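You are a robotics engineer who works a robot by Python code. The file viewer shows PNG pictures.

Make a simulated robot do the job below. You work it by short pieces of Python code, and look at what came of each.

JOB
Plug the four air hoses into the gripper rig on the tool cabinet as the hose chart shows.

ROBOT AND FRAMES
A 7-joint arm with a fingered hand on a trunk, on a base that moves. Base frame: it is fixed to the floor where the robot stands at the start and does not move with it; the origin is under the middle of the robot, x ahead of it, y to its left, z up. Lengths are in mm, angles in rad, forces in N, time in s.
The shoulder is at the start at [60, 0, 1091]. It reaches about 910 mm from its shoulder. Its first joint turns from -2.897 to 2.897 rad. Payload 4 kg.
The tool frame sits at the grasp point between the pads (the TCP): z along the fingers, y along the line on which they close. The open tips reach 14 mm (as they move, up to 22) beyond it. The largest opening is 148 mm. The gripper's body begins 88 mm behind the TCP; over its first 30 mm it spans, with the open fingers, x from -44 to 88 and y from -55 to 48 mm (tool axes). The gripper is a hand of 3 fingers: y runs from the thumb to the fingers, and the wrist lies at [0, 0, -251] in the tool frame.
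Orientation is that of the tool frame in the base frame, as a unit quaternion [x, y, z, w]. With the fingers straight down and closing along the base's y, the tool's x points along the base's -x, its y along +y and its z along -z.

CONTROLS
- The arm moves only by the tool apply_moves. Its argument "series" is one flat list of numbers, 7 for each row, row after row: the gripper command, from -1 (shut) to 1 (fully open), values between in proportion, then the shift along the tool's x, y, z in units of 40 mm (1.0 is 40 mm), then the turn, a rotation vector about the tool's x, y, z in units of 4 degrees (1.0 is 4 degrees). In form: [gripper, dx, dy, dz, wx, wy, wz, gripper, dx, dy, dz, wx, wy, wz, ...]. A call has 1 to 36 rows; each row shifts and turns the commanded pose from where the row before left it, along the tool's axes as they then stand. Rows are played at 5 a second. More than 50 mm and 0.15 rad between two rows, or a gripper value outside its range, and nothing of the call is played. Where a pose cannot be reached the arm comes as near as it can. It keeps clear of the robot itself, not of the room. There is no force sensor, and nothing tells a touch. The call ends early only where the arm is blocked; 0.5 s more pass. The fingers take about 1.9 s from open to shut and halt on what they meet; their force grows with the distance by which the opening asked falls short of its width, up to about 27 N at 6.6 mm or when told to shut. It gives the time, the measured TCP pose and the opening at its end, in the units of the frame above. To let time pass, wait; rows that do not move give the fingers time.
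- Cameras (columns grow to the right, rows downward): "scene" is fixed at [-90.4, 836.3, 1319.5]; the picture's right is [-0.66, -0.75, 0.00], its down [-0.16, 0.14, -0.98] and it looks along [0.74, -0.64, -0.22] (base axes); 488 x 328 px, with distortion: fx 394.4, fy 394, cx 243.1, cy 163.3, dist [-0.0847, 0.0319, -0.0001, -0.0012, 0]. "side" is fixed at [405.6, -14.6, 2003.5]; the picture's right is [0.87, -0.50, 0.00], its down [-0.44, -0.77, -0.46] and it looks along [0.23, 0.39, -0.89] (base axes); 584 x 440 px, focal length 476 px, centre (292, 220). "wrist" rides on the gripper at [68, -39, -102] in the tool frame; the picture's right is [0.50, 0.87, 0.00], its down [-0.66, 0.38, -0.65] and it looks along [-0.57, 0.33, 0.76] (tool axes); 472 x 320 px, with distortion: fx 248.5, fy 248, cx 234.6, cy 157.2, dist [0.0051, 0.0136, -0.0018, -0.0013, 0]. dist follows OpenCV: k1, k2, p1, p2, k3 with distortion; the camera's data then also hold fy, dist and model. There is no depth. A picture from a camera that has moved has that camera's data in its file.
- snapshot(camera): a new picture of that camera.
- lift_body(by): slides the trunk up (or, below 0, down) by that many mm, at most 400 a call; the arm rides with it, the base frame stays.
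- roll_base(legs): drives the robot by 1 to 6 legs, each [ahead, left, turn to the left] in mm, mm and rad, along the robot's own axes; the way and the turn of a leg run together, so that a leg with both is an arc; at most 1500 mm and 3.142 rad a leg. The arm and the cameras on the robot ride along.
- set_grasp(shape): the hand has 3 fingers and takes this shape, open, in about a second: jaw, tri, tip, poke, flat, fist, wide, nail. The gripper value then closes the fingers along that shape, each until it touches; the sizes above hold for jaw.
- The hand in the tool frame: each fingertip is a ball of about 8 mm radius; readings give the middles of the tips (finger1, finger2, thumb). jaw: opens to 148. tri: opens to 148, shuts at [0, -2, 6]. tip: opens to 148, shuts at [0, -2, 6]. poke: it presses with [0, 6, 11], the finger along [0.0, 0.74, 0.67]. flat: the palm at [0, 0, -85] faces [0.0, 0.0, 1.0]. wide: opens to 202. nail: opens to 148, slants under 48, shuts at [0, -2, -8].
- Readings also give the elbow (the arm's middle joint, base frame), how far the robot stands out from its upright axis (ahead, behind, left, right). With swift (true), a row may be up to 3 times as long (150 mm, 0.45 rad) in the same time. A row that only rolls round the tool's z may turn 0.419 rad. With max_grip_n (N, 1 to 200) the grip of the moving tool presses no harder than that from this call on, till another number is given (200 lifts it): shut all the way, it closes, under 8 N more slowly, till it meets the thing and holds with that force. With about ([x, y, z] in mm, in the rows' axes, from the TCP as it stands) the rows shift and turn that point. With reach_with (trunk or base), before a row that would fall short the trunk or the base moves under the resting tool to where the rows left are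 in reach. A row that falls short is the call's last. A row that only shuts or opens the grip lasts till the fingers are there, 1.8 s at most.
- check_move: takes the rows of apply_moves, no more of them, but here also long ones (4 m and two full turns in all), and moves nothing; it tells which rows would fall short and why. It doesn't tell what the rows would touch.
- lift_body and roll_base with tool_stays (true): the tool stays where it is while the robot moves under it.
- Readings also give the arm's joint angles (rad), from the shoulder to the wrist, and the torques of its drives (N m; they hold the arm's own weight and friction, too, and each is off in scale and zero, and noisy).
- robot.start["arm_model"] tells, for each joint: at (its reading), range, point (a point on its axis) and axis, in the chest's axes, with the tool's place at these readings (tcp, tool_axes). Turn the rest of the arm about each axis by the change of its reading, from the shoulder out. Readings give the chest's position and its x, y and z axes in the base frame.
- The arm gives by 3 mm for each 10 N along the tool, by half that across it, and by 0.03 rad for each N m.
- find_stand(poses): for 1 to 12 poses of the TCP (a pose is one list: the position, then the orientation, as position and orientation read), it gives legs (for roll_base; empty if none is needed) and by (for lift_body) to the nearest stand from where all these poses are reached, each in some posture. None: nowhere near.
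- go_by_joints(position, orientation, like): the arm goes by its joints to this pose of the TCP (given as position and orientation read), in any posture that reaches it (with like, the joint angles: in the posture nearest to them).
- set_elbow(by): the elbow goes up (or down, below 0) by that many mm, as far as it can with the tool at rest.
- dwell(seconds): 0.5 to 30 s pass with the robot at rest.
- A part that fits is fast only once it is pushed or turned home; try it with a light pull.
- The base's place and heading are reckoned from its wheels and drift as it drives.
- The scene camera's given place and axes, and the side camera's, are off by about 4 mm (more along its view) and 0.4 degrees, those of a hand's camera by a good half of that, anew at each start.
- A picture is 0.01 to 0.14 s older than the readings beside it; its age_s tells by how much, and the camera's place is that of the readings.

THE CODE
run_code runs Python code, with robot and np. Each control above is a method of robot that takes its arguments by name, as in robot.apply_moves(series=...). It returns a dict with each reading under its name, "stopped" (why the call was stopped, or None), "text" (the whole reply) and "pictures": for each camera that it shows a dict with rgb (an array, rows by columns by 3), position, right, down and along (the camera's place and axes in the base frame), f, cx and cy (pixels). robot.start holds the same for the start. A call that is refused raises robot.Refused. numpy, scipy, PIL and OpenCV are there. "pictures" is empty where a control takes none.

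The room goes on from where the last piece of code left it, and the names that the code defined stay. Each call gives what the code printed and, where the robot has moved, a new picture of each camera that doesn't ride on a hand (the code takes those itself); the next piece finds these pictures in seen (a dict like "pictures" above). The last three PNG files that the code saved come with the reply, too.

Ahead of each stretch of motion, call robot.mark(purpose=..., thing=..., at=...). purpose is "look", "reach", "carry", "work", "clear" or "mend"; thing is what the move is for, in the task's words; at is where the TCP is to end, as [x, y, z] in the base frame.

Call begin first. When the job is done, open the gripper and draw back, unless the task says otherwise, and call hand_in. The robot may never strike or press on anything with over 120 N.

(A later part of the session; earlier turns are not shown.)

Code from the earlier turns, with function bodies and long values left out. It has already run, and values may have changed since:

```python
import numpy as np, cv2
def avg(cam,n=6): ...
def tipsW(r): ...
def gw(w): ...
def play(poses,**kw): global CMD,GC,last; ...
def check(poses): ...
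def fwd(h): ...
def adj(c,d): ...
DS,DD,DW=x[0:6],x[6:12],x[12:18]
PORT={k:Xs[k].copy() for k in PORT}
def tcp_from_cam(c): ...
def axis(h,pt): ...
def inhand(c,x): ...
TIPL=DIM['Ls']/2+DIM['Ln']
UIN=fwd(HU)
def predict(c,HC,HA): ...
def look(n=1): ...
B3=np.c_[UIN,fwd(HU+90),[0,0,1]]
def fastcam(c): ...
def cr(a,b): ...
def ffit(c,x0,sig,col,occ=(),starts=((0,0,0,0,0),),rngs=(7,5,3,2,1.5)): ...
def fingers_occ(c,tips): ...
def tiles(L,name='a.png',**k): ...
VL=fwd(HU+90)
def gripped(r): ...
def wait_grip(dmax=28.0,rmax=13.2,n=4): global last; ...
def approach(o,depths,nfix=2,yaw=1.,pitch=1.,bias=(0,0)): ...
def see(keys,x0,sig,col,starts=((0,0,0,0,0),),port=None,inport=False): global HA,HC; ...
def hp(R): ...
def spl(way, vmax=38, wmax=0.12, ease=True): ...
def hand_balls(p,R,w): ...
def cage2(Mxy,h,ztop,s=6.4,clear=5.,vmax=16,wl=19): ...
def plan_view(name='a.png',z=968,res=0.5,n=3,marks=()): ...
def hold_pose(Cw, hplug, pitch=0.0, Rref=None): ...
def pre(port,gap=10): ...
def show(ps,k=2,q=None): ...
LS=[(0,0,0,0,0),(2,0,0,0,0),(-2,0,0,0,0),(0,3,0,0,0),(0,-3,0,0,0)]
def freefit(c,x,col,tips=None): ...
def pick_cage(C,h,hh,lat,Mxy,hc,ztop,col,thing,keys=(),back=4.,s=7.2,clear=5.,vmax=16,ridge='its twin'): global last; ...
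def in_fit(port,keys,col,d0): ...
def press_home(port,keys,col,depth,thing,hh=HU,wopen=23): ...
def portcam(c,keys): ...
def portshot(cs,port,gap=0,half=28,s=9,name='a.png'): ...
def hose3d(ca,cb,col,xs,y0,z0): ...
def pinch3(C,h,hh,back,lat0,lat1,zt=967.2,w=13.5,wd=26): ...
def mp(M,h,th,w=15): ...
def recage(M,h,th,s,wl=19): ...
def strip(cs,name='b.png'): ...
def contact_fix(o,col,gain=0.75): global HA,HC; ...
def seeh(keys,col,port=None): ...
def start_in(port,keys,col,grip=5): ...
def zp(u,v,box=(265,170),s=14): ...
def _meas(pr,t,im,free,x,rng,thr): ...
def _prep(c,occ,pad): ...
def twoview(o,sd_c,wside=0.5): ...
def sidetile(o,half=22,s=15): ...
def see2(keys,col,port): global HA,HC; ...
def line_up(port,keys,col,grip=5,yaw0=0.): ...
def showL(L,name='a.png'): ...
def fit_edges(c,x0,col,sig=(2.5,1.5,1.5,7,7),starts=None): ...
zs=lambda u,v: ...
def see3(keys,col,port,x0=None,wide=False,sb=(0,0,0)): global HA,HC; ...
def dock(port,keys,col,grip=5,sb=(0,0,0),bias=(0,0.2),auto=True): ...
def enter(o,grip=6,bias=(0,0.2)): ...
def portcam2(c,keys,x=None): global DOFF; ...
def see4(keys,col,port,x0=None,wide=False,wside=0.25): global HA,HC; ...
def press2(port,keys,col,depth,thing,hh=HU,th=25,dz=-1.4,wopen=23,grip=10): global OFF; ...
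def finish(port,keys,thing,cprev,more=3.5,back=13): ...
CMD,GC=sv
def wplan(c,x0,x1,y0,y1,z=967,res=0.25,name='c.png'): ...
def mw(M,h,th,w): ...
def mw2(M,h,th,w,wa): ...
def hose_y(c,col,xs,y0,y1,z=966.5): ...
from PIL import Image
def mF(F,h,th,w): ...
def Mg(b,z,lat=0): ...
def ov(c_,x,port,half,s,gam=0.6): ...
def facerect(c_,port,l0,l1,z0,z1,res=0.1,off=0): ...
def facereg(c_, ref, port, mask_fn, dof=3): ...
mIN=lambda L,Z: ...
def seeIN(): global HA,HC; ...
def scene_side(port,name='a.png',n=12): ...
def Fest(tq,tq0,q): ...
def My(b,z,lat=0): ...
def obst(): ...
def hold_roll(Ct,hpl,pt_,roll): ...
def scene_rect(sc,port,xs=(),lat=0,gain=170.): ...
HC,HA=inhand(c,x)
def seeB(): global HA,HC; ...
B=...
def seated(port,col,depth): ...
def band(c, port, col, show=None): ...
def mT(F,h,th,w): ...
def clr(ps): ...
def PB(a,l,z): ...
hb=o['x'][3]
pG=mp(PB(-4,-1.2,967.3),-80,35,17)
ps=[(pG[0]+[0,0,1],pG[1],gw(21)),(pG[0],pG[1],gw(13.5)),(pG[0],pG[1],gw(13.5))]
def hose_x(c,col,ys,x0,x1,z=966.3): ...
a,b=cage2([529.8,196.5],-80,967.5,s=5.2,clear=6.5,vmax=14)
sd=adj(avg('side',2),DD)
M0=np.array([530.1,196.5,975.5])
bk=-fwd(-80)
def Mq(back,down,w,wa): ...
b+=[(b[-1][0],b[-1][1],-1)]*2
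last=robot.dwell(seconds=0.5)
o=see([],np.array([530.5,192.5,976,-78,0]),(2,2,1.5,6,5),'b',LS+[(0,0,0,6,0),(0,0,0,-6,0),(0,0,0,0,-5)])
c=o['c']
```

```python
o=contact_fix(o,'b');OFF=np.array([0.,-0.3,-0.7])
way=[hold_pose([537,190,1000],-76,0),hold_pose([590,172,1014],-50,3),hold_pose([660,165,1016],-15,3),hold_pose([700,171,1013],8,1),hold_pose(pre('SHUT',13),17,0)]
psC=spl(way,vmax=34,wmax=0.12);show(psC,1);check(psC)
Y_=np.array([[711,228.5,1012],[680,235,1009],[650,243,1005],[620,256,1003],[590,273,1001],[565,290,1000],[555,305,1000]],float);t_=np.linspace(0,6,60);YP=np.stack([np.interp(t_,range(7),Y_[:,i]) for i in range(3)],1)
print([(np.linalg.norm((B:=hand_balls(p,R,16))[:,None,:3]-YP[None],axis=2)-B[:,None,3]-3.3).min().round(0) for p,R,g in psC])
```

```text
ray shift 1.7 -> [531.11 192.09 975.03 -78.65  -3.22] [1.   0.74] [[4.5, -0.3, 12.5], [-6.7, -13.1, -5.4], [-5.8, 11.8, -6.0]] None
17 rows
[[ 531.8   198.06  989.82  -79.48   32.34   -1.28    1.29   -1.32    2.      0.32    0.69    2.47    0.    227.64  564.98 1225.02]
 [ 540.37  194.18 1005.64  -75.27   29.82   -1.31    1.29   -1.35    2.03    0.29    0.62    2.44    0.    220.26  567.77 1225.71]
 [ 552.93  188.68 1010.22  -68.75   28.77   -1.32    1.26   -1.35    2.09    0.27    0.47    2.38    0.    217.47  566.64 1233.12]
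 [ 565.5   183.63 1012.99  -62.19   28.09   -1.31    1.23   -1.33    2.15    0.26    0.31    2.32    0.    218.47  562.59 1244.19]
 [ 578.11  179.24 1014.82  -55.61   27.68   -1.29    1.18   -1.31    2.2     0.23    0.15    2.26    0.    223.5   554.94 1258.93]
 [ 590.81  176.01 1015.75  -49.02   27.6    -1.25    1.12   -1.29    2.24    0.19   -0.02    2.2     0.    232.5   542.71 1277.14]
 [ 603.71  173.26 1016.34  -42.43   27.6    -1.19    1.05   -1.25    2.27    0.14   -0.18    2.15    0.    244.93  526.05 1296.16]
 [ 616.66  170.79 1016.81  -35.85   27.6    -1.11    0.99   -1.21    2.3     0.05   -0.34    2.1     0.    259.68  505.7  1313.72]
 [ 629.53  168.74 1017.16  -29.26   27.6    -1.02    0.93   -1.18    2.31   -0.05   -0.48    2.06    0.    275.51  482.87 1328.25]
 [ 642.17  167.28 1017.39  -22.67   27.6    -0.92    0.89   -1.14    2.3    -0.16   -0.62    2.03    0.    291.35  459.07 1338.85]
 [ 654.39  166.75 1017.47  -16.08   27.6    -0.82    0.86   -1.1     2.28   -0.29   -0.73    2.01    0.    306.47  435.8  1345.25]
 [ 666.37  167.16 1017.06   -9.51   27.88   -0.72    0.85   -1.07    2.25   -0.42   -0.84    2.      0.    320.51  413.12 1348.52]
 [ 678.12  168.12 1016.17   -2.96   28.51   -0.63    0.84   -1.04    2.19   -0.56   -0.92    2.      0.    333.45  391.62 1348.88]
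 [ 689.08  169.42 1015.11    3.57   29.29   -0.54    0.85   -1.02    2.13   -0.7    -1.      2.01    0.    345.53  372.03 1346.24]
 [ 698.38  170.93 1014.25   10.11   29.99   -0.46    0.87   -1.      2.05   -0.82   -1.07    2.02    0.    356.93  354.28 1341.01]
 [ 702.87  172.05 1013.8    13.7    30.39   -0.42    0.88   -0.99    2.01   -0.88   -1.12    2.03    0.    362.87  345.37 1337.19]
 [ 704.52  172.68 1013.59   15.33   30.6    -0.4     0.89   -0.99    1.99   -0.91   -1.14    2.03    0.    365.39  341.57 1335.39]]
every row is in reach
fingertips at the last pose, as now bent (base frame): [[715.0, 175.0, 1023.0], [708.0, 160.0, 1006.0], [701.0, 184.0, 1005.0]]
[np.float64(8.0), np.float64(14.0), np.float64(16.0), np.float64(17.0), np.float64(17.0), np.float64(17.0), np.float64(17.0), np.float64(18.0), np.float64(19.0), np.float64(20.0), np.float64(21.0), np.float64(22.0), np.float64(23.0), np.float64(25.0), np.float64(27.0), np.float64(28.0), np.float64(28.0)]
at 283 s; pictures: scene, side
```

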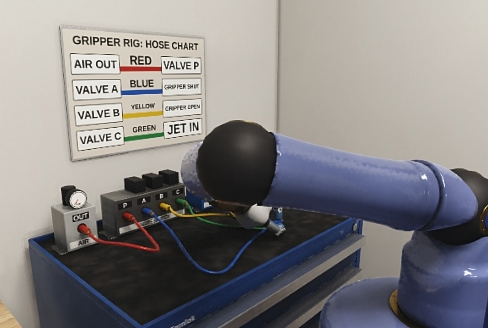

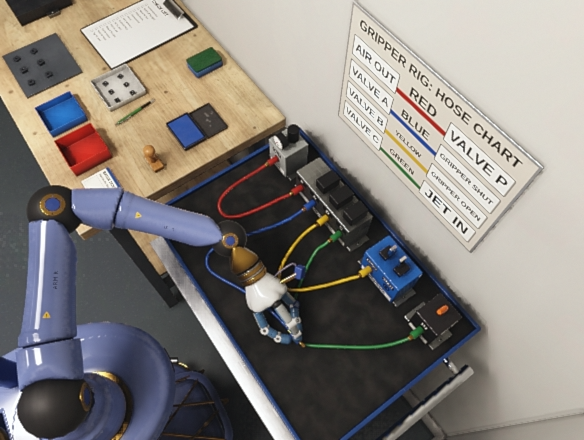

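```python
robot.mark(purpose='carry',thing='blue hose, free plug to GRIPPER SHUT',at=psC[-1][0].tolist())
play(psC,max_grip_n=5.5)
print(gripped(last))
DOFF=None
x0=predict(look(1),HC,HA);x0[3]-=8
o=see4([],'b','SHUT',x0=x0,wide=True);cS=o['c']
tiles([o],'a.png')
Image.fromarray(o['c']['rgb']).resize((1416,960),Image.BICUBIC).save('b.png')
sd=plan_view('c.png')
```

```text
t 286.9 p [ 703.4  172.6 1013.2] err [-1.12 -0.08 -0.39] rot err deg [-0.18 -0.04 -0.22] w 17.1
 tips [[10.9, 5.8, 4.8], [-11.3, 7.6, 4.9], [0.2, -16.0, 5.8]] q [-0.412, 0.902, -0.998, 1.993, -0.892, -1.148, 2.033] tq [-0.26, -15.47, -5.07, -3.5, 0.65, -0.58, 0.11]
(np.float64(26.268231763862598), np.float64(12.339676901250382))
    SHUT [ 0.2  -1.93 -0.87] 0.97 0.87 True
  wrist [ 711.87  174.47 1011.56    2.76   -0.82] [1.  0.9] [-12.27  -1.87  -0.61]
   two views [ 710.96  174.14 1010.97    1.38   -5.05] sd [0.65 0.32 0.6  1.1  0.99] [[2.3, 2.7, 12.1], [-2.3, -11.8, -4.2], [-8.4, 13.6, -6.8]] [-13.37  -2.78  -3.3 ] 23
at 287 s; pictures: scene, side, a.png, b.png, c.png
```

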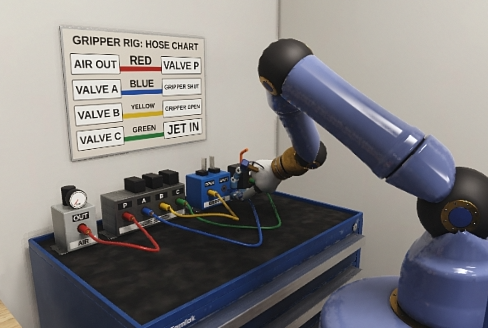

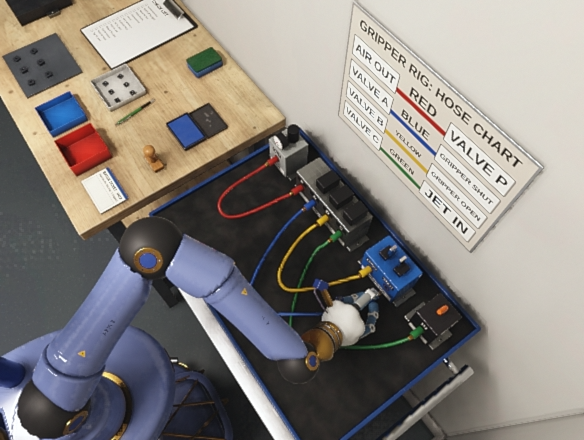

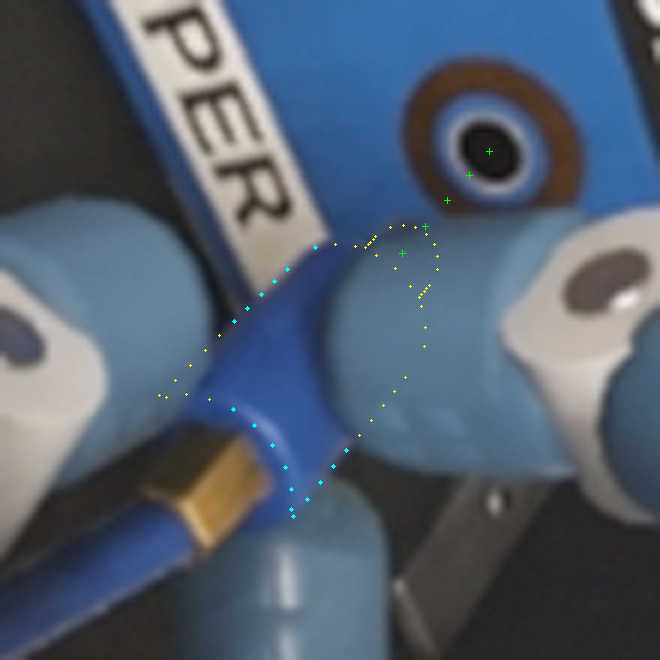

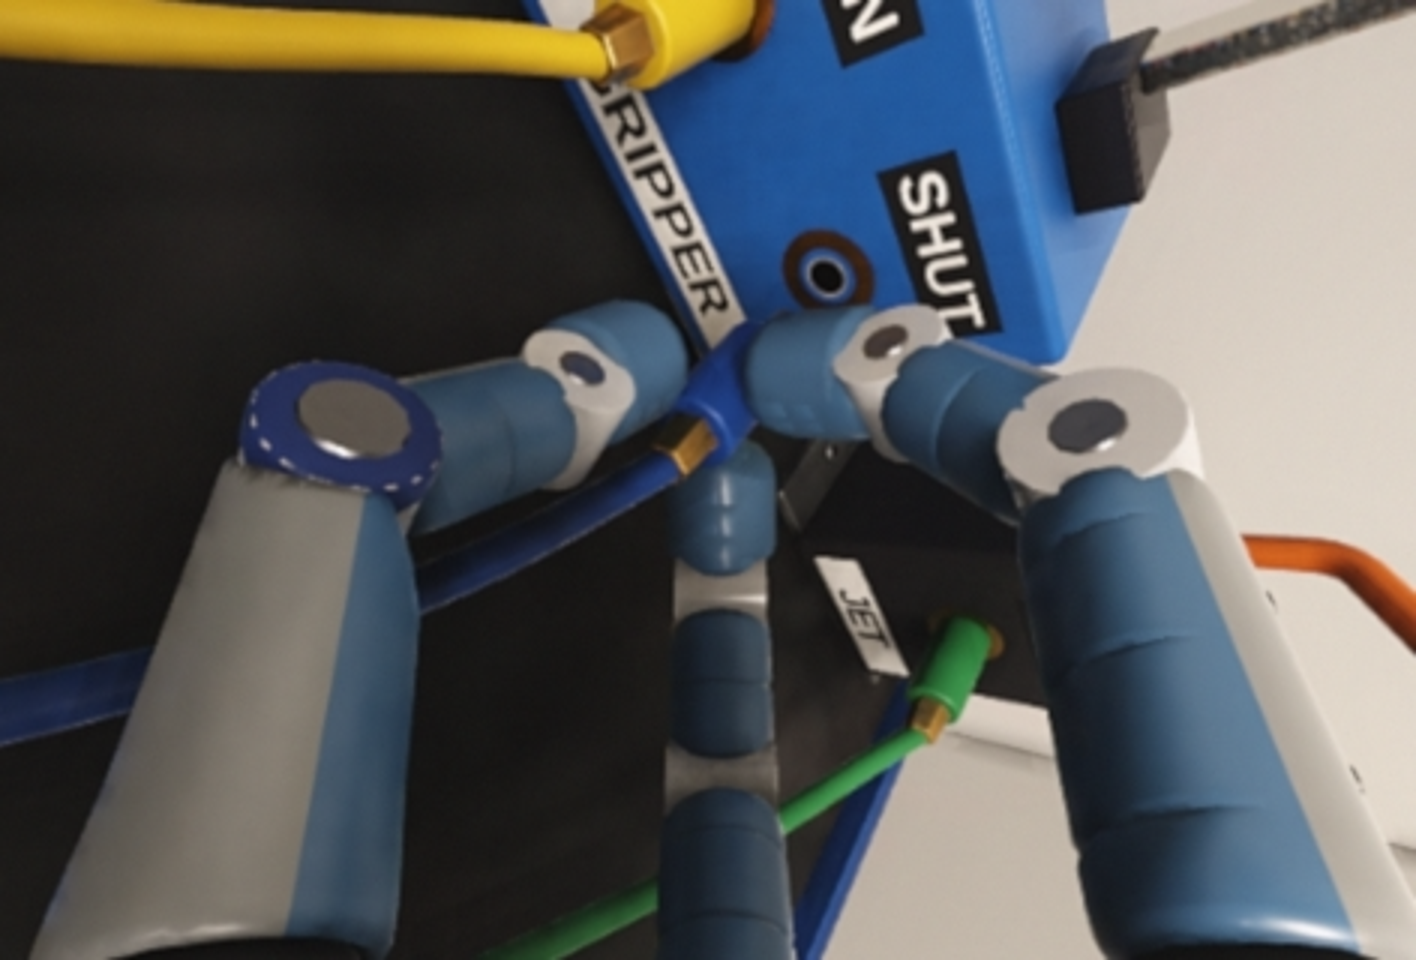

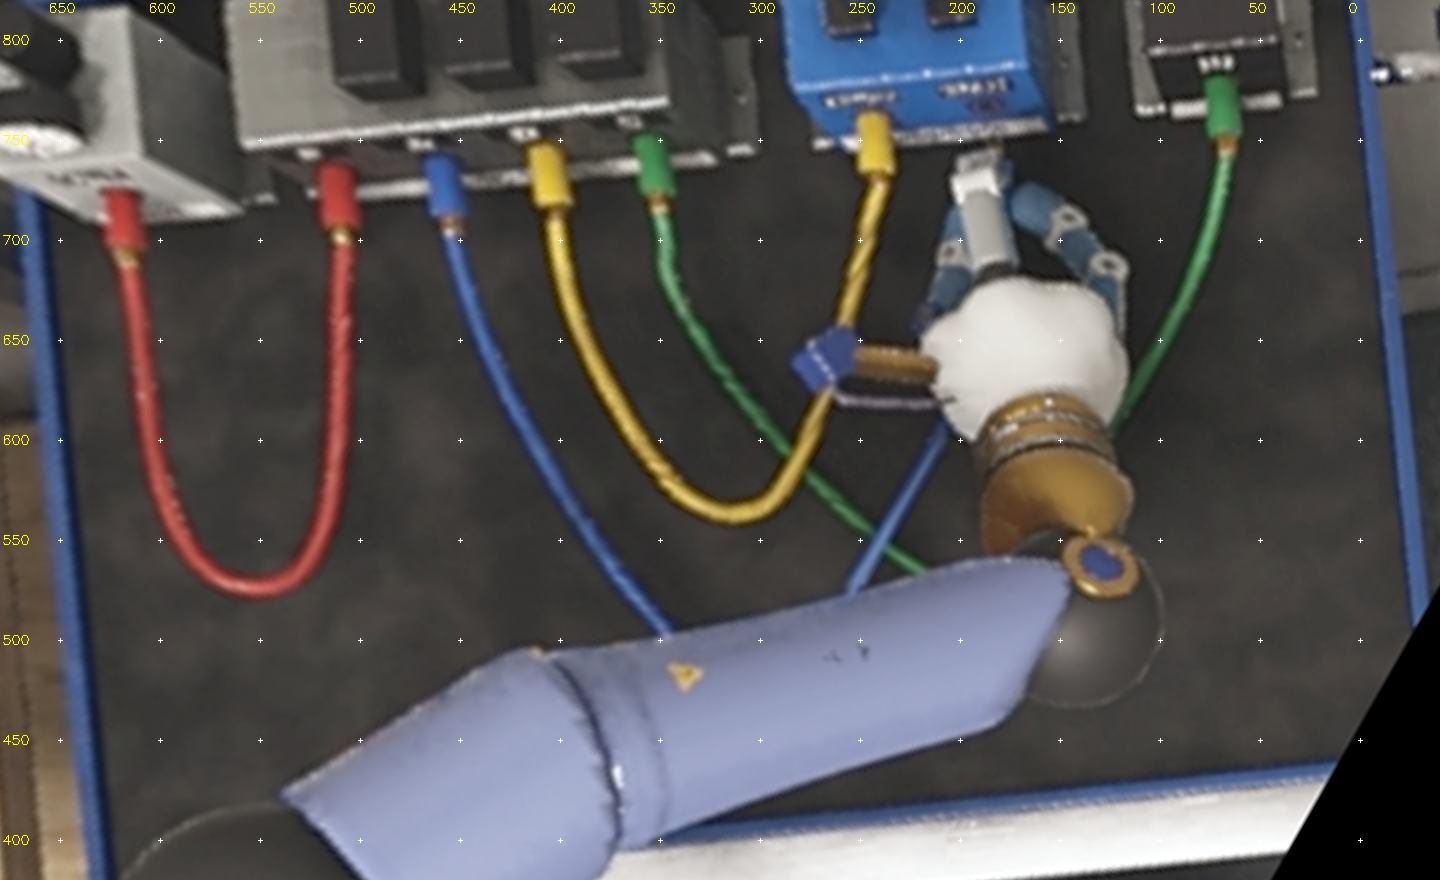

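```python
sc=adj(avg('scene',14),DS);sd=adj(avg('side',5),DD)
c=o['c'];oc=fingers_occ(c,last['fingertips']);pt,Rt=tcp_from_cam(c);T=np.array(last['fingertips'])@Rt.T+pt
xw=np.array([711.87,174.47,1011.56,2.76,-0.82])
Image.fromarray(np.vstack([np.hstack([ov(sd,xw,'SHUT',22,15,.8),ov(sc,xw,'SHUT',22,15,.8)])])).save('c.png')
Image.fromarray(np.vstack([scene_rect(sc,'SHUT',lat=-1,gain=220),scene_rect(sc,'OPEN',gain=220)])).save('a.png')
v=xw[:3]-c['position'];v/=np.linalg.norm(v);print(v@B3)
for dz in (-1.5,0,1.5):
    for pt_ in(-6,-3,0,3):
        x0=xw.copy();x0[:3]+=v*dz/v[2];x0[4]=pt_
        r_=ffit(c,x0,(3,3,.05,6,.1),'b',oc[0]+oc[2],[(0,0,0,0,0),(0,0,0,-3,0),(0,0,0,3,0)],rngs=(3,2,1.5));x=r_[1];a=axis(x[3],x[4])
        print(dz,pt_,x.round(1),round(r_[0],2),np.round(r_[3],2),np.linalg.norm(np.cross(T-x[:3],a),axis=1).round(1),((x[:3]+a*TIPL-PORT['SHUT'])@B3).round(1))
r_=ffit(c,xw,(.3,.3,.3,.5,.5),'b',oc[0]+oc[2],[(0,0,0,0,0)],rngs=(2,1.5));tiles([dict(c=c,x=r_[1],dr=r_[4],port='SHUT')],'b.png',half=45,s=10)
```

```text
[ 0.65 -0.41 -0.64]
-1.5 -6 [ 711.6  173.6 1010.1    0.7   -6. ] 1.83 [1.   0.84] [13.4 11.8 15.3] [-12.9  -3.7  -4.7]
-1.5 -3 [ 712.6  173.7 1010.1    2.4   -3. ] 1.8 [1.  0.8] [13.2 11.7 15.3] [-11.6  -2.9  -3.2]
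-1.5 0 [ 713.7  173.6 1010.1    4.    -0. ] 1.9 [1.  0.9] [13.1 11.4 15.6] [-10.5  -2.3  -1.7]
-1.5 3 [ 714.7  173.7 1010.1    5.2    3. ] 1.69 [1.  0.7] [13.1 11.2 15.6] [-9.5 -1.7 -0.2]
0 -6 [ 710.   174.4 1011.6   -0.3   -6. ] 1.78 [1.   0.79] [11.9 13.1 15. ] [-14.4  -3.2  -3.2]
0 -3 [ 711.1  174.5 1011.6    1.4   -3. ] 1.74 [1.   0.74] [11.6 13.1 15. ] [-13.1  -2.4  -1.7]
0 0 [ 712.2  174.4 1011.6    3.4   -0. ] 1.87 [1.   0.87] [11.5 12.8 15.2] [-12.   -1.6  -0.2]
0 3 [ 713.1  174.5 1011.6    4.3    3. ] 1.7 [1.  0.7] [11.4 12.7 15.1] [-11.   -1.2   1.3]
1.5 -6 [ 708.3  175.3 1013.1   -1.3   -6. ] 1.78 [1.   0.79] [10.5 14.3 15. ] [-16.   -2.7  -1.7]
1.5 -3 [ 709.5  175.4 1013.1    0.6   -3. ] 1.75 [1.   0.75] [10.1 14.5 14.9] [-14.7  -1.8  -0.2]
1.5 0 [ 710.6  175.3 1013.1    2.2    0. ] 1.82 [1.   0.82] [ 9.8 14.3 14.9] [-13.4  -1.2   1.3]
1.5 3 [ 711.6  175.3 1013.1    2.7    3. ] 1.71 [1.   0.71] [ 9.7 14.2 14.8] [-12.5  -1.    2.8]
at 287 s; pictures: c.png, a.png, b.png
```

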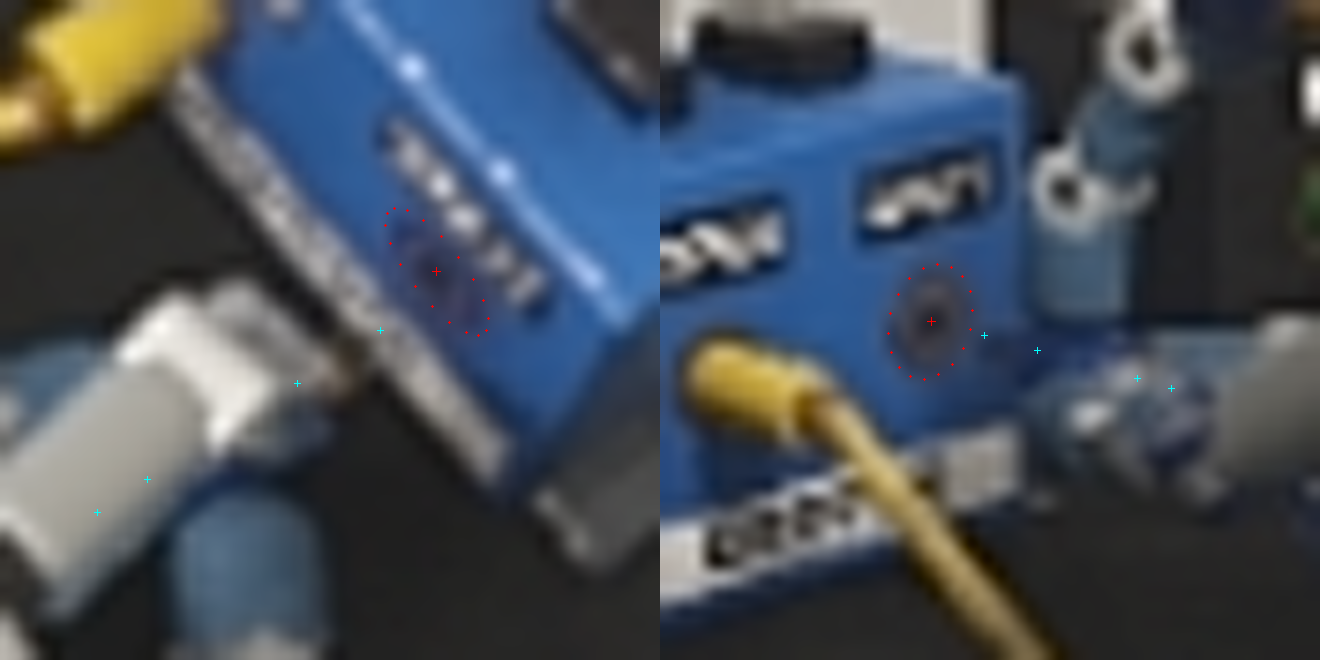

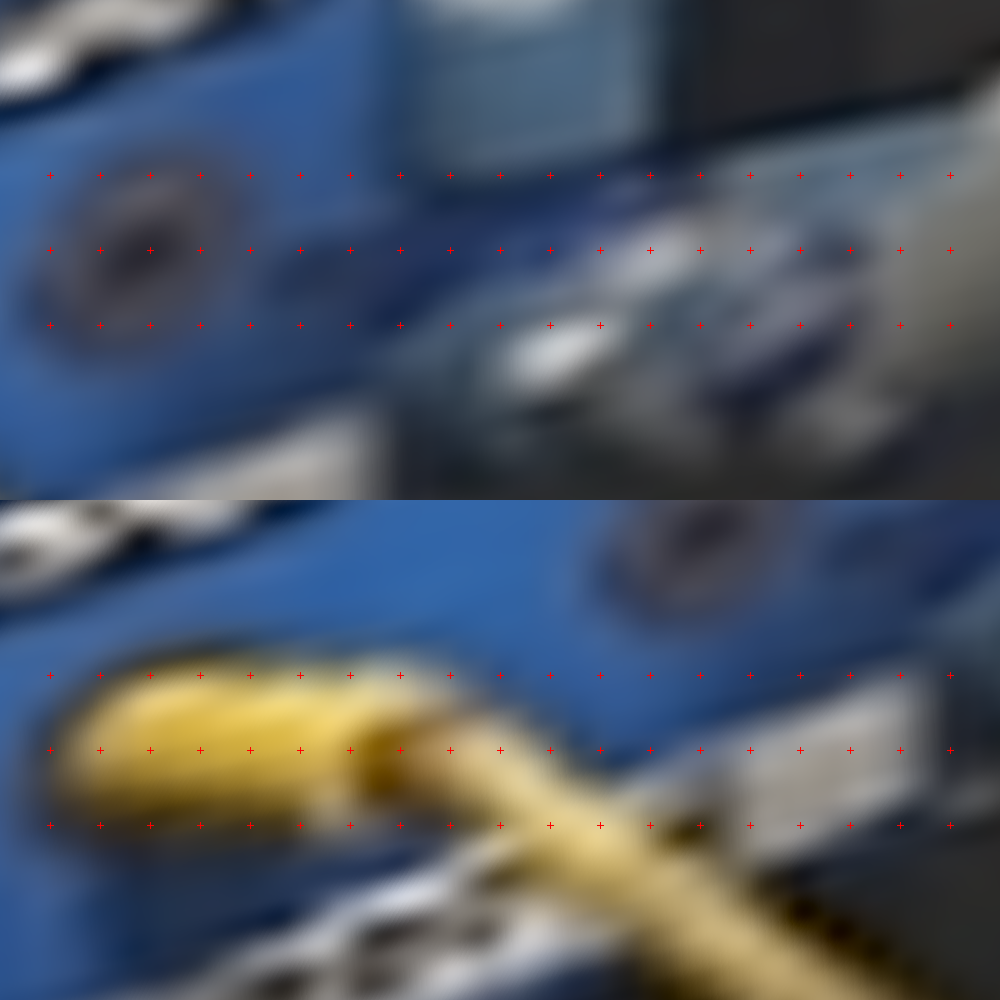

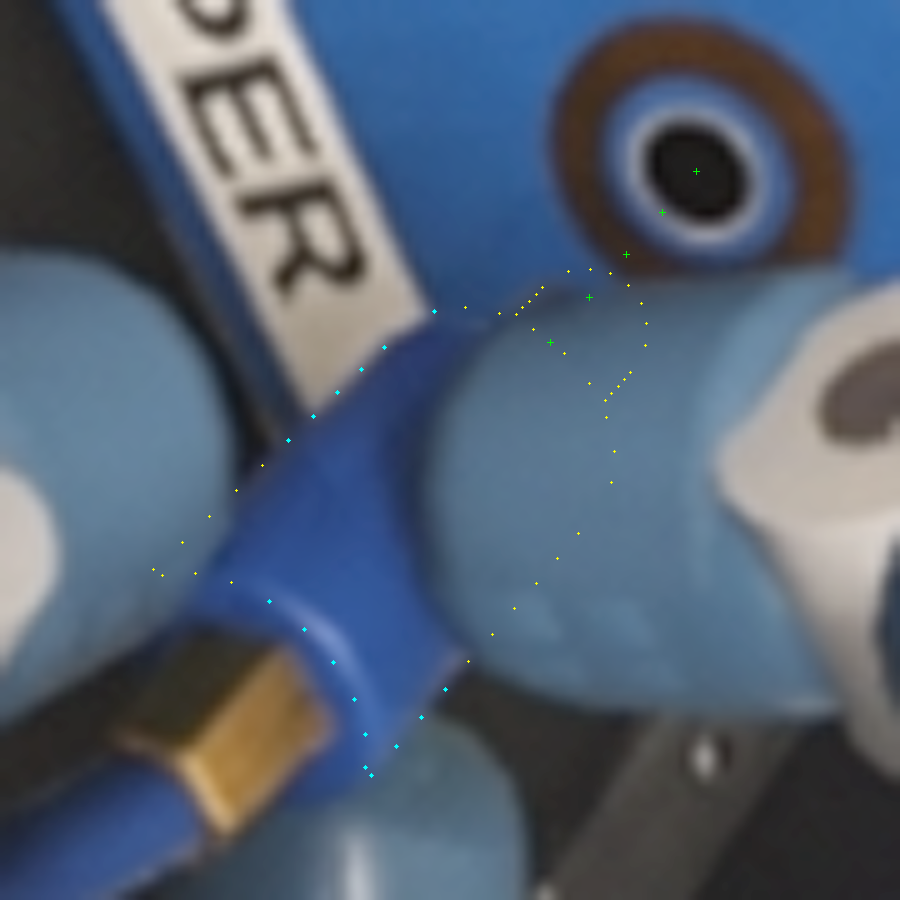

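```python
def facereg2(c_,ref,port,Lr=(45,-22),Zr=(40,-42)):
    from scipy.optimize import least_squares
    L,Z=np.meshgrid(np.arange(Lr[0],Lr[1],-0.4),np.arange(Zr[0],Zr[1],-0.4));W=(PORT[port]+L[...,None]*VL+Z[...,None]*np.array([0,0,1.]))
    def g(c): return cv2.GaussianBlur(np.clip(c['rgb'].astype(np.float32).mean(2)/255,0,1)**0.6,(0,0),0.7)
    def free(c):
        m=np.zeros(c['rgb'].shape[:2],np.float32);cv2.fillPoly(m,[np.array([[200,4],[468,4],[468,110],[325,106],[312,96],[246,96],[232,104],[215,92],[200,92]])],1);return m
    smp=lambda im,p:cv2.remap(im,p[...,0].astype(np.float32),p[...,1].astype(np.float32),cv2.INTER_CUBIC)
    pa=fastcam(ref)[0](W);A=smp(g(ref),pa);pr=fastcam(c_)[0];G=g(c_);m=(smp(free(ref),pa)>0.9)&(L<30);FB=free(c_);best=None
    for l in np.arange(-5,5.1,0.5):
        for z in np.arange(-4,4.1,0.5):
            p=pr(W-(VL*l+[0,0,z]));k=m&(smp(FB,p)>0.9);B=smp(G,p);s=np.corrcoef(A[k],B[k])[0,1]
            if best is None or s>best[0]: best=(s,VL*l+[0,0,z],k)
    s,d,k=best
    def r(x): return np.r_[(smp(G,pr(W-x[:3]))[k]*x[3]+x[4]-A[k])*3,x[:3]@UIN*0.3]
    so=least_squares(r,np.r_[d,1,0],x_scale=[1,1,1,.1,.1],loss='soft_l1',f_scale=0.15,jac=lambda x:np.stack([(r(x+e)-r(x-e))/(2*np.abs(e).sum()) for e in np.diag([.2,.2,.2,.02,.02])],1))
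    print('   face reg',round(s,3),int(k.sum()),'planar',d@B3,'3-dof',so.x[:3]@B3);return d,so.x[:3]
def seeS(fix=True):
    global HC,HA
    c0=look(2);d2,d3=facereg2(c0,cS,'SHUT');oc=fingers_occ(c0,last['fingertips'])
    s=ffit(c0,predict(c0,HC,HA),(3,3,.4,6,1.0),'b',oc[0]+oc[2],[(0,0,0,0,0),(0,0,0,-2,0),(0,0,0,2,0),(-2,0,0,0,0)],rngs=(3,2,1.5));x=s[1]
    pt,Rt=tcp_from_cam(c0);T=np.array(last['fingertips'])@Rt.T+pt;a=axis(x[3],x[4]);l=fwd(x[3]+90);tp=(T-x[:3])@np.c_[a,l,cr(a,l)]
    print(x,np.round(s[3],2),tp.round(1).tolist(),np.hypot(tp[:,1],tp[:,2]))
    e=(x[:3]+a*TIPL-PORT['SHUT'])@B3;print('raw',e,'planar',e+d2@B3,'3dof',e+d3@B3);HC,HA=inhand(c0,x)
    c=dict(c0);c['position']=c0['position']+d3;o=dict(c=c,x=x+np.r_[d3,0,0],dr=s[4],port='SHUT',e=e+d3@B3);tiles([o],'b.png',half=50,s=9)
    sc=adj(avg('scene',12),DS);sd=adj(avg('side',4),DD)
    Image.fromarray(scene_rect(sc,'SHUT',lat=0,gain=200)).save('a.png');Image.fromarray(np.hstack([ov(sd,o['x'],'SHUT',16,20,.7),ov(sc,o['x'],'SHUT',16,20,.7)])).save('c.png')
    return o
print((tcp_from_cam(cS)[0]-np.array(cS['r']['position']))@B3)
x=np.array([711.9,174.2,1011.1,2.5,-2.0]);o2=dict(o);o2['x']=x;o2['e']=(x[:3]+axis(x[3],x[4])*TIPL-PORT['SHUT'])@B3;print(o2['e']);HC,HA=inhand(cS,x)
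ps=approach(o2,[-9.5,-6.5,-4.3,-3.3],nfix=2,yaw=1,pitch=1)
play(ps,max_grip_n=6);tS=np.array(last['joint torques'])
o=seeS()
```

```text
[1.04 1.08 1.41]
[-12.29  -2.27  -1.66]
t 288.0 p [ 713.5  173.2 1013.4] err [ 0.23 -0.51 -0.58] rot err deg [-0.22  0.11 -0.43] w 16.2
 tips [[10.9, 5.8, 4.8], [-11.3, 7.6, 4.9], [0.5, -15.3, 6.2]] q [-0.365, 0.929, -0.974, 1.946, -0.897, -1.208, 2.004] tq [-0.37, -15.28, -5.04, -3.37, 0.8, -0.57, 0.08]
   face reg 0.975 13530 planar [0. 2. 0.] 3-dof [-0.32  2.23  0.42]
[ 721.44  174.37 1010.55    6.49    0.21] [1.   0.78] [[1.7, 2.4, 11.7], [-4.3, -12.0, -4.3], [-9.0, 13.3, -6.2]] [11.93 12.69 14.7 ]
raw [-2.72 -1.1  -1.11] planar [-2.72  0.9  -1.11] 3dof [-3.04  1.13 -0.68]
at 288 s; pictures: scene, side, b.png, a.png, c.png
```

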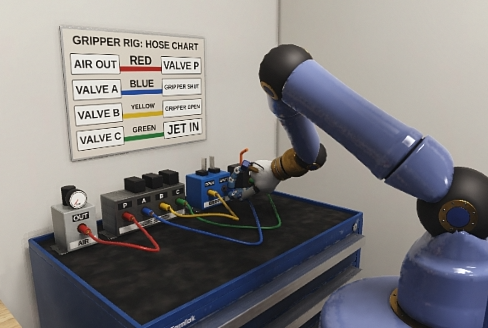

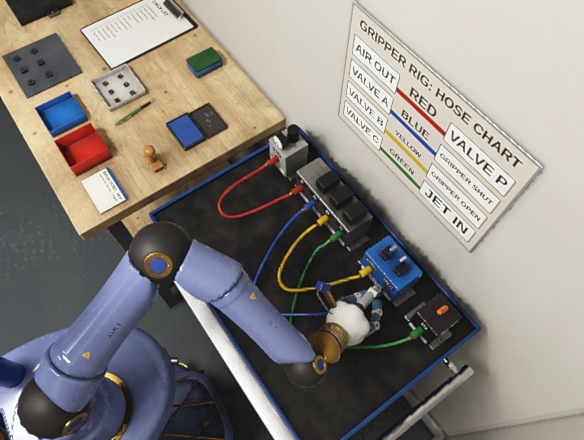

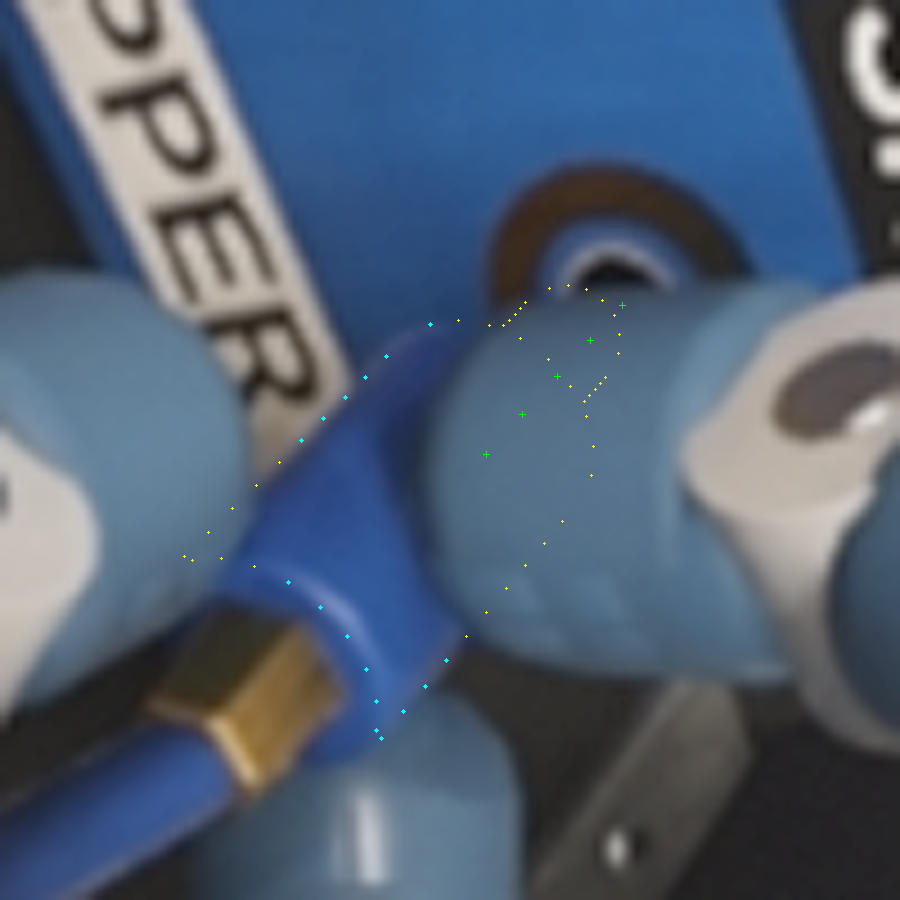

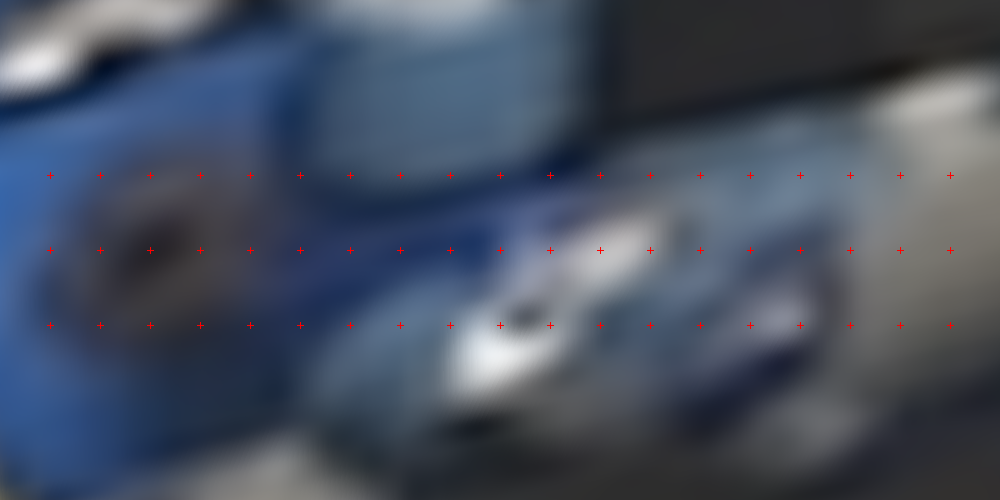

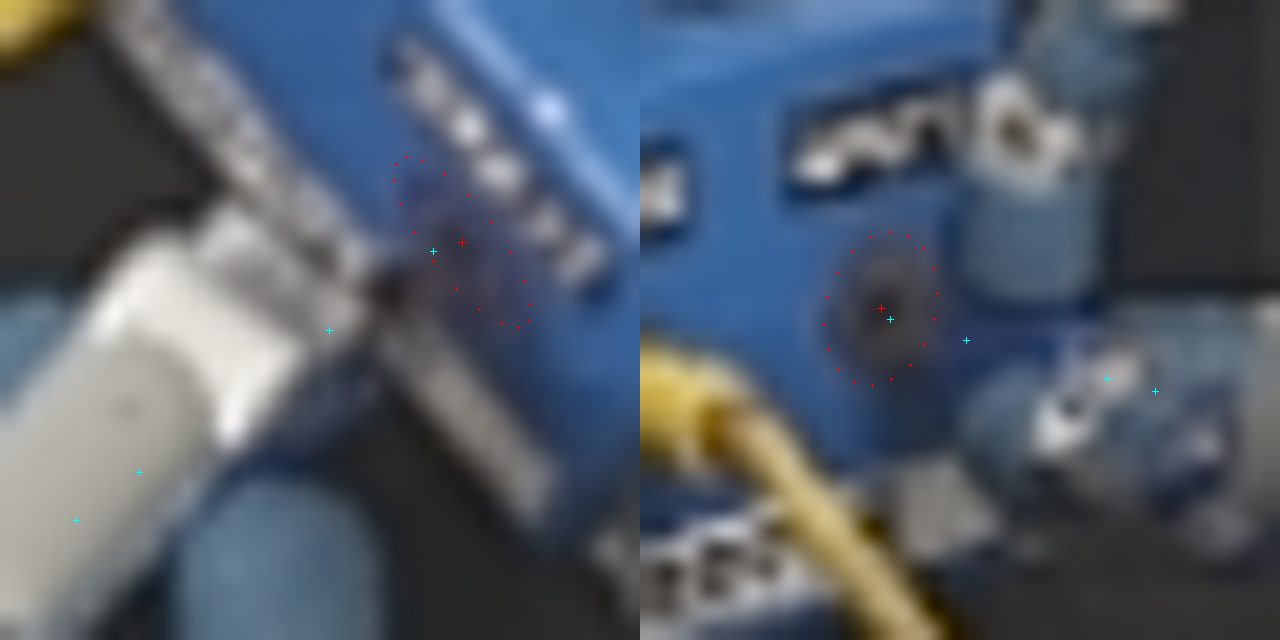

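```python
p0,R0=CMD;cor=-VL*1.05+np.array([0,0,0.5])
ps=[(p0+cor+UIN*d+(VL*0.1+np.array([0,0,-0.12]))*max(0,d-6),R0,GC) for d in(0.5,1.6,2.8,4.2,6,8,10.5)]
robot.mark(purpose='work',thing='blue hose plug into GRIPPER SHUT',at=ps[-1][0].tolist())
play(ps);print(gripped(last),Fest(last['joint torques'],tS,last['joint angles'])[0])
o=seeS()
```

```text
t 289.9 p [ 722.9  174.5 1014.9] err [-0.87  0.31  0.96] rot err deg [-0.1   0.19 -0.22] w 16.4
 tips [[10.1, 4.0, 3.0], [-10.6, 6.6, 5.6], [0.3, -13.9, 4.7]] q [-0.367, 0.946, -0.981, 1.908, -0.897, -1.199, 2.035] tq [-0.06, -15.68, -5.18, -4.77, 1.25, -0.4, 0.1]
(np.float64(23.235102754238035), np.float64(10.74685657822283)) [ 4.02 -1.01 -0.28]
   face reg 0.98 10177 planar [0.  1.5 0.5] 3-dof [-0.25  1.5   0.58]
[ 728.22  174.76 1011.66   11.48    0.1 ] [1.  0.6] [[2.5, 3.3, 11.2], [-1.7, -10.0, -4.5], [-5.6, 12.9, -5.0]] [11.68 10.97 13.81]
raw [ 3.93  1.07 -0.06] planar [3.93 2.57 0.44] 3dof [3.68 2.57 0.52]
at 293 s; pictures: scene, side, b.png, a.png, c.png
```

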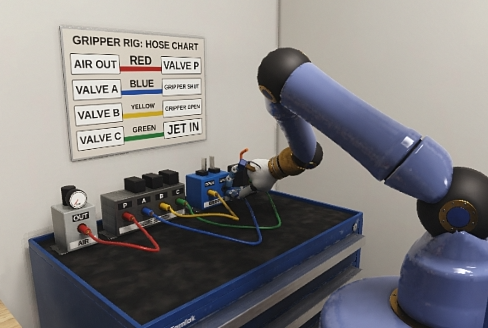

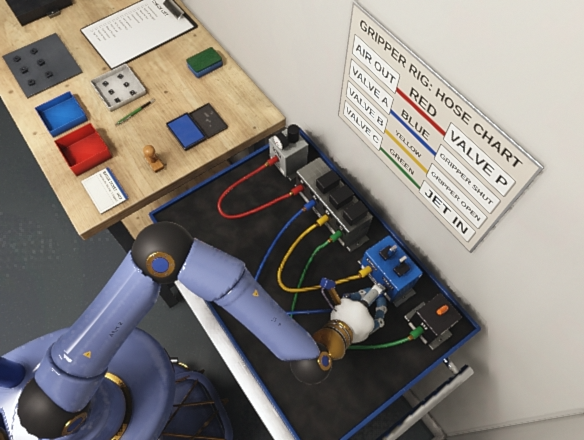

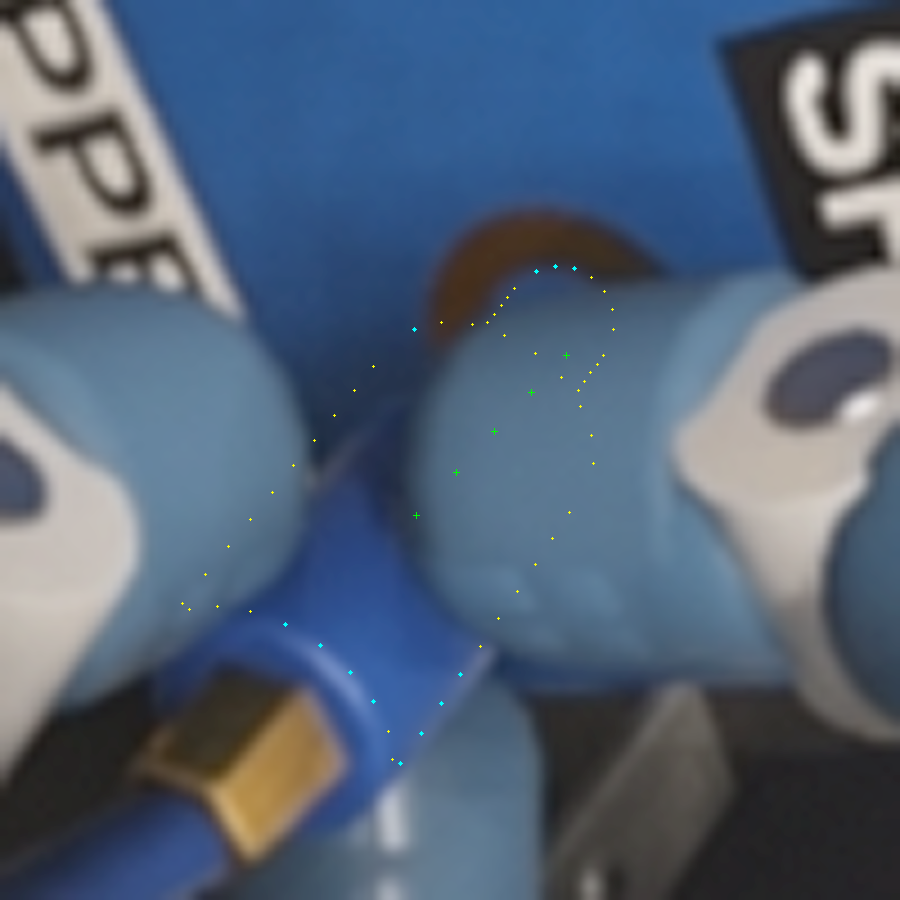

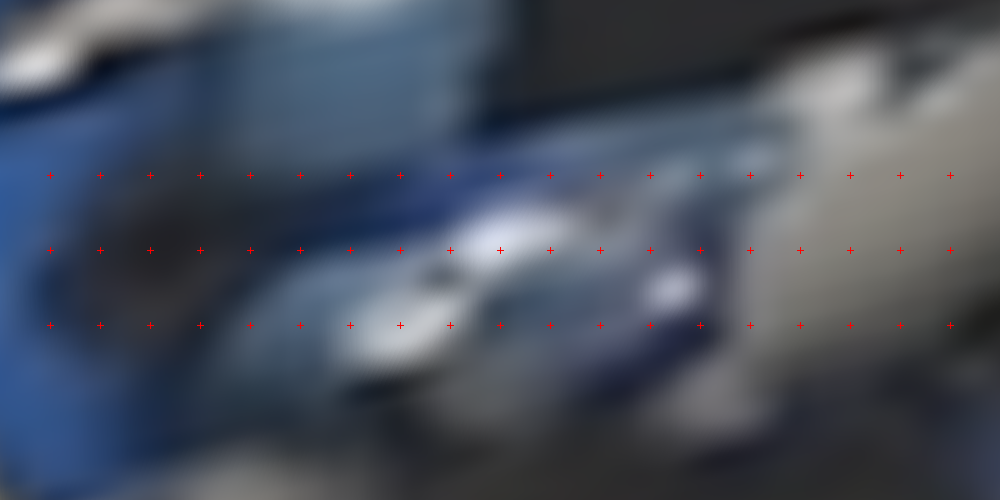

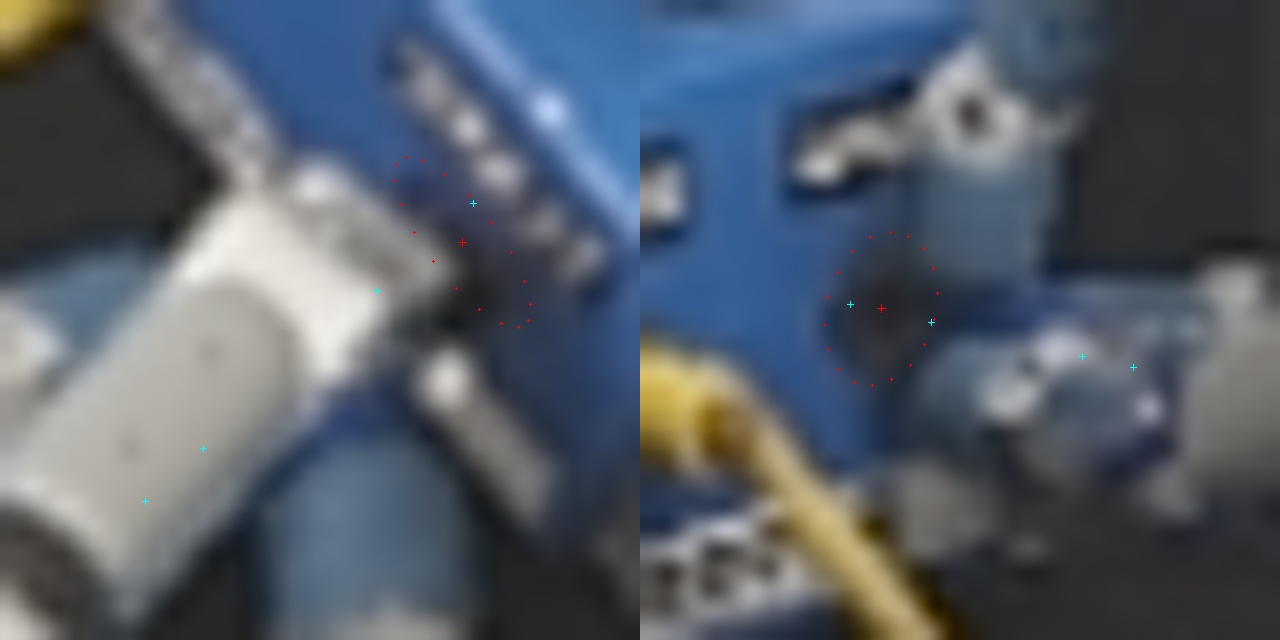

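```python
from PIL import Image
import cv2
def avgc(cam,n=6):
    cs=[robot.snapshot(camera=cam)['pictures'][cam] for i in range(n)]
    c=dict(cs[-1]); c['rgb']=np.mean([x['rgb'].astype(float) for x in cs],0)
    return c
r=robot.snapshot(camera='wrist'); print({k:v for k,v in r.items() if k not in('pictures','text')})
cw=avgc('wrist',6)
im=np.clip(255*(cw['rgb']/255)**0.6,0,255).astype(np.uint8)
Image.fromarray(im).resize((472*3,320*3),Image.BICUBIC).save('a.png')
sd=adj(avg('side',6),DD); sc=adj(avg('scene',6),DS)
print(type(sd), PORT['SHUT'])
```

```text
{'stopped': None, 'taken': ''}
<class 'dict'> [ 752.35  178.96 1011.76]
at 293 s; pictures: a.png
```

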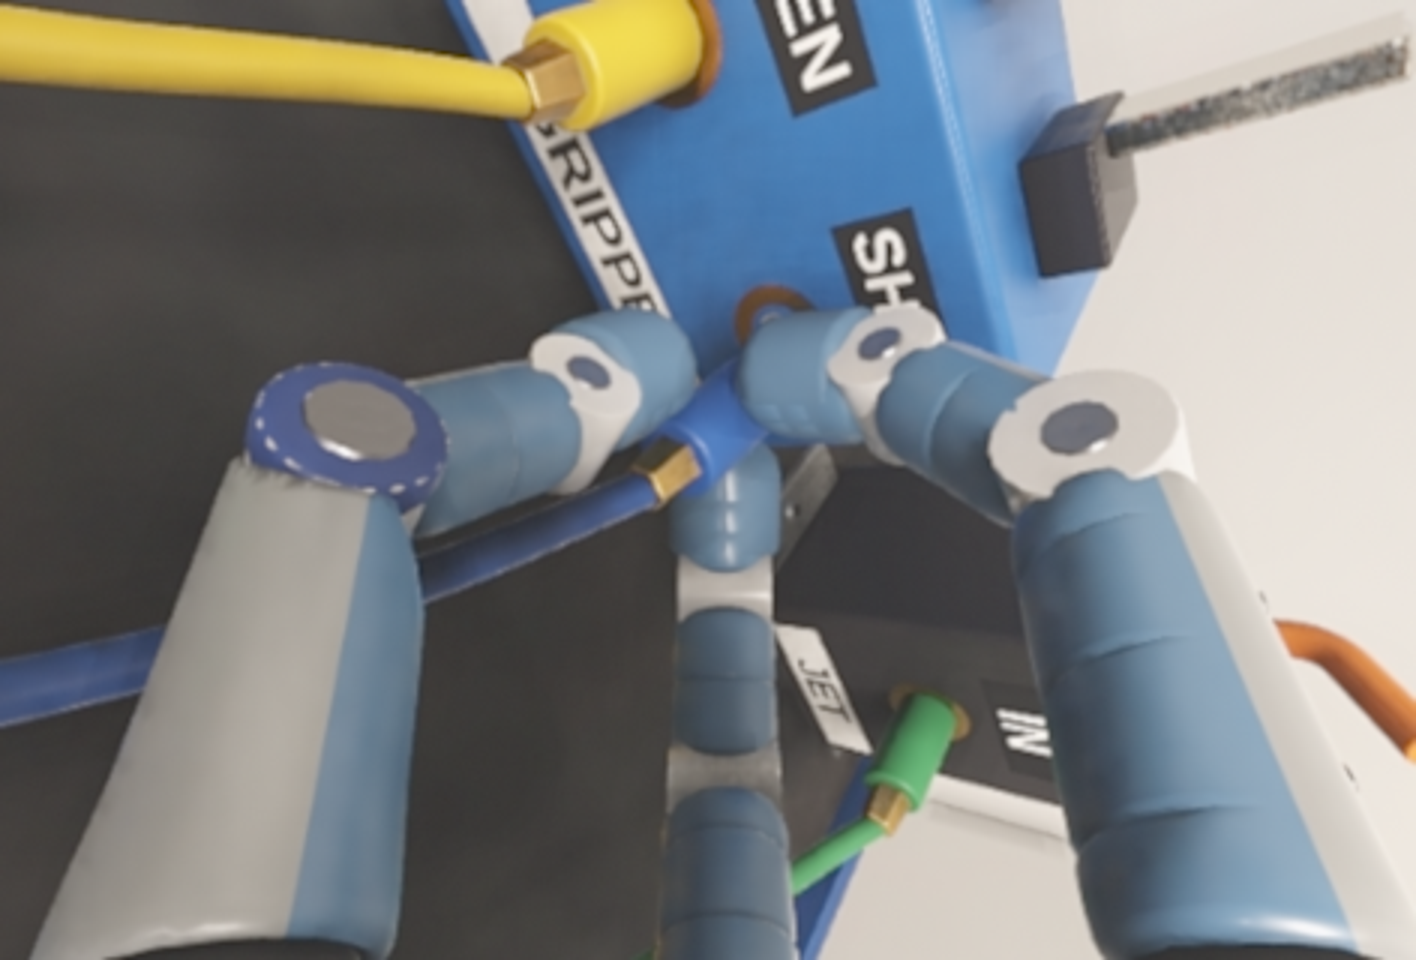

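```python
def crop(rgb,x0,y0,x1,y1,s,gam=0.6):
    im=np.clip(255*(np.asarray(rgb,float)[y0:y1,x0:x1]/255)**gam,0,255).astype(np.uint8)
    return Image.fromarray(im).resize(((x1-x0)*s,(y1-y0)*s),Image.BICUBIC)
crop(cw['rgb'],200,80,290,180,11,0.55).save('a.png')
def proj(c,P):
    P=np.atleast_2d(np.asarray(P,float))-np.asarray(c['position'])
    X=np.c_[P@np.asarray(c['right']),P@np.asarray(c['down']),P@np.asarray(c['along'])]
    K=np.array([[c['f'],0,c['cx']],[0,c.get('fy',c['f']),c['cy']],[0,0,1]],float)
    d=np.asarray(c.get('dist',[0,0,0,0,0]),float)
    uv,_=cv2.projectPoints(X,np.zeros(3),np.zeros(3),K,d)
    return uv[:,0]
print([k for k in cw], proj(cw,PORT['SHUT']), proj(sd,PORT['SHUT']), proj(sc,PORT['SHUT']))
u,v=proj(sd,PORT['SHUT'])[0].astype(int); crop(sd['rgb'],u-40,v-30,u+30,v+40,13,0.7).save('b.png')
u,v=proj(sc,PORT['SHUT'])[0].astype(int); crop(sc['rgb'],u-30,v-25,u+35,v+30,15,0.7).save('c.png')
```

```text
['position', 'right', 'down', 'along', 'f', 'cx', 'cy', 'fy', 'dist', 'model', 'age_s', 'rgb'] [[253.67 110.87]] [[385.61 286.62]] [[223.57 187.95]]
at 293 s; pictures: a.png, b.png, c.png
```

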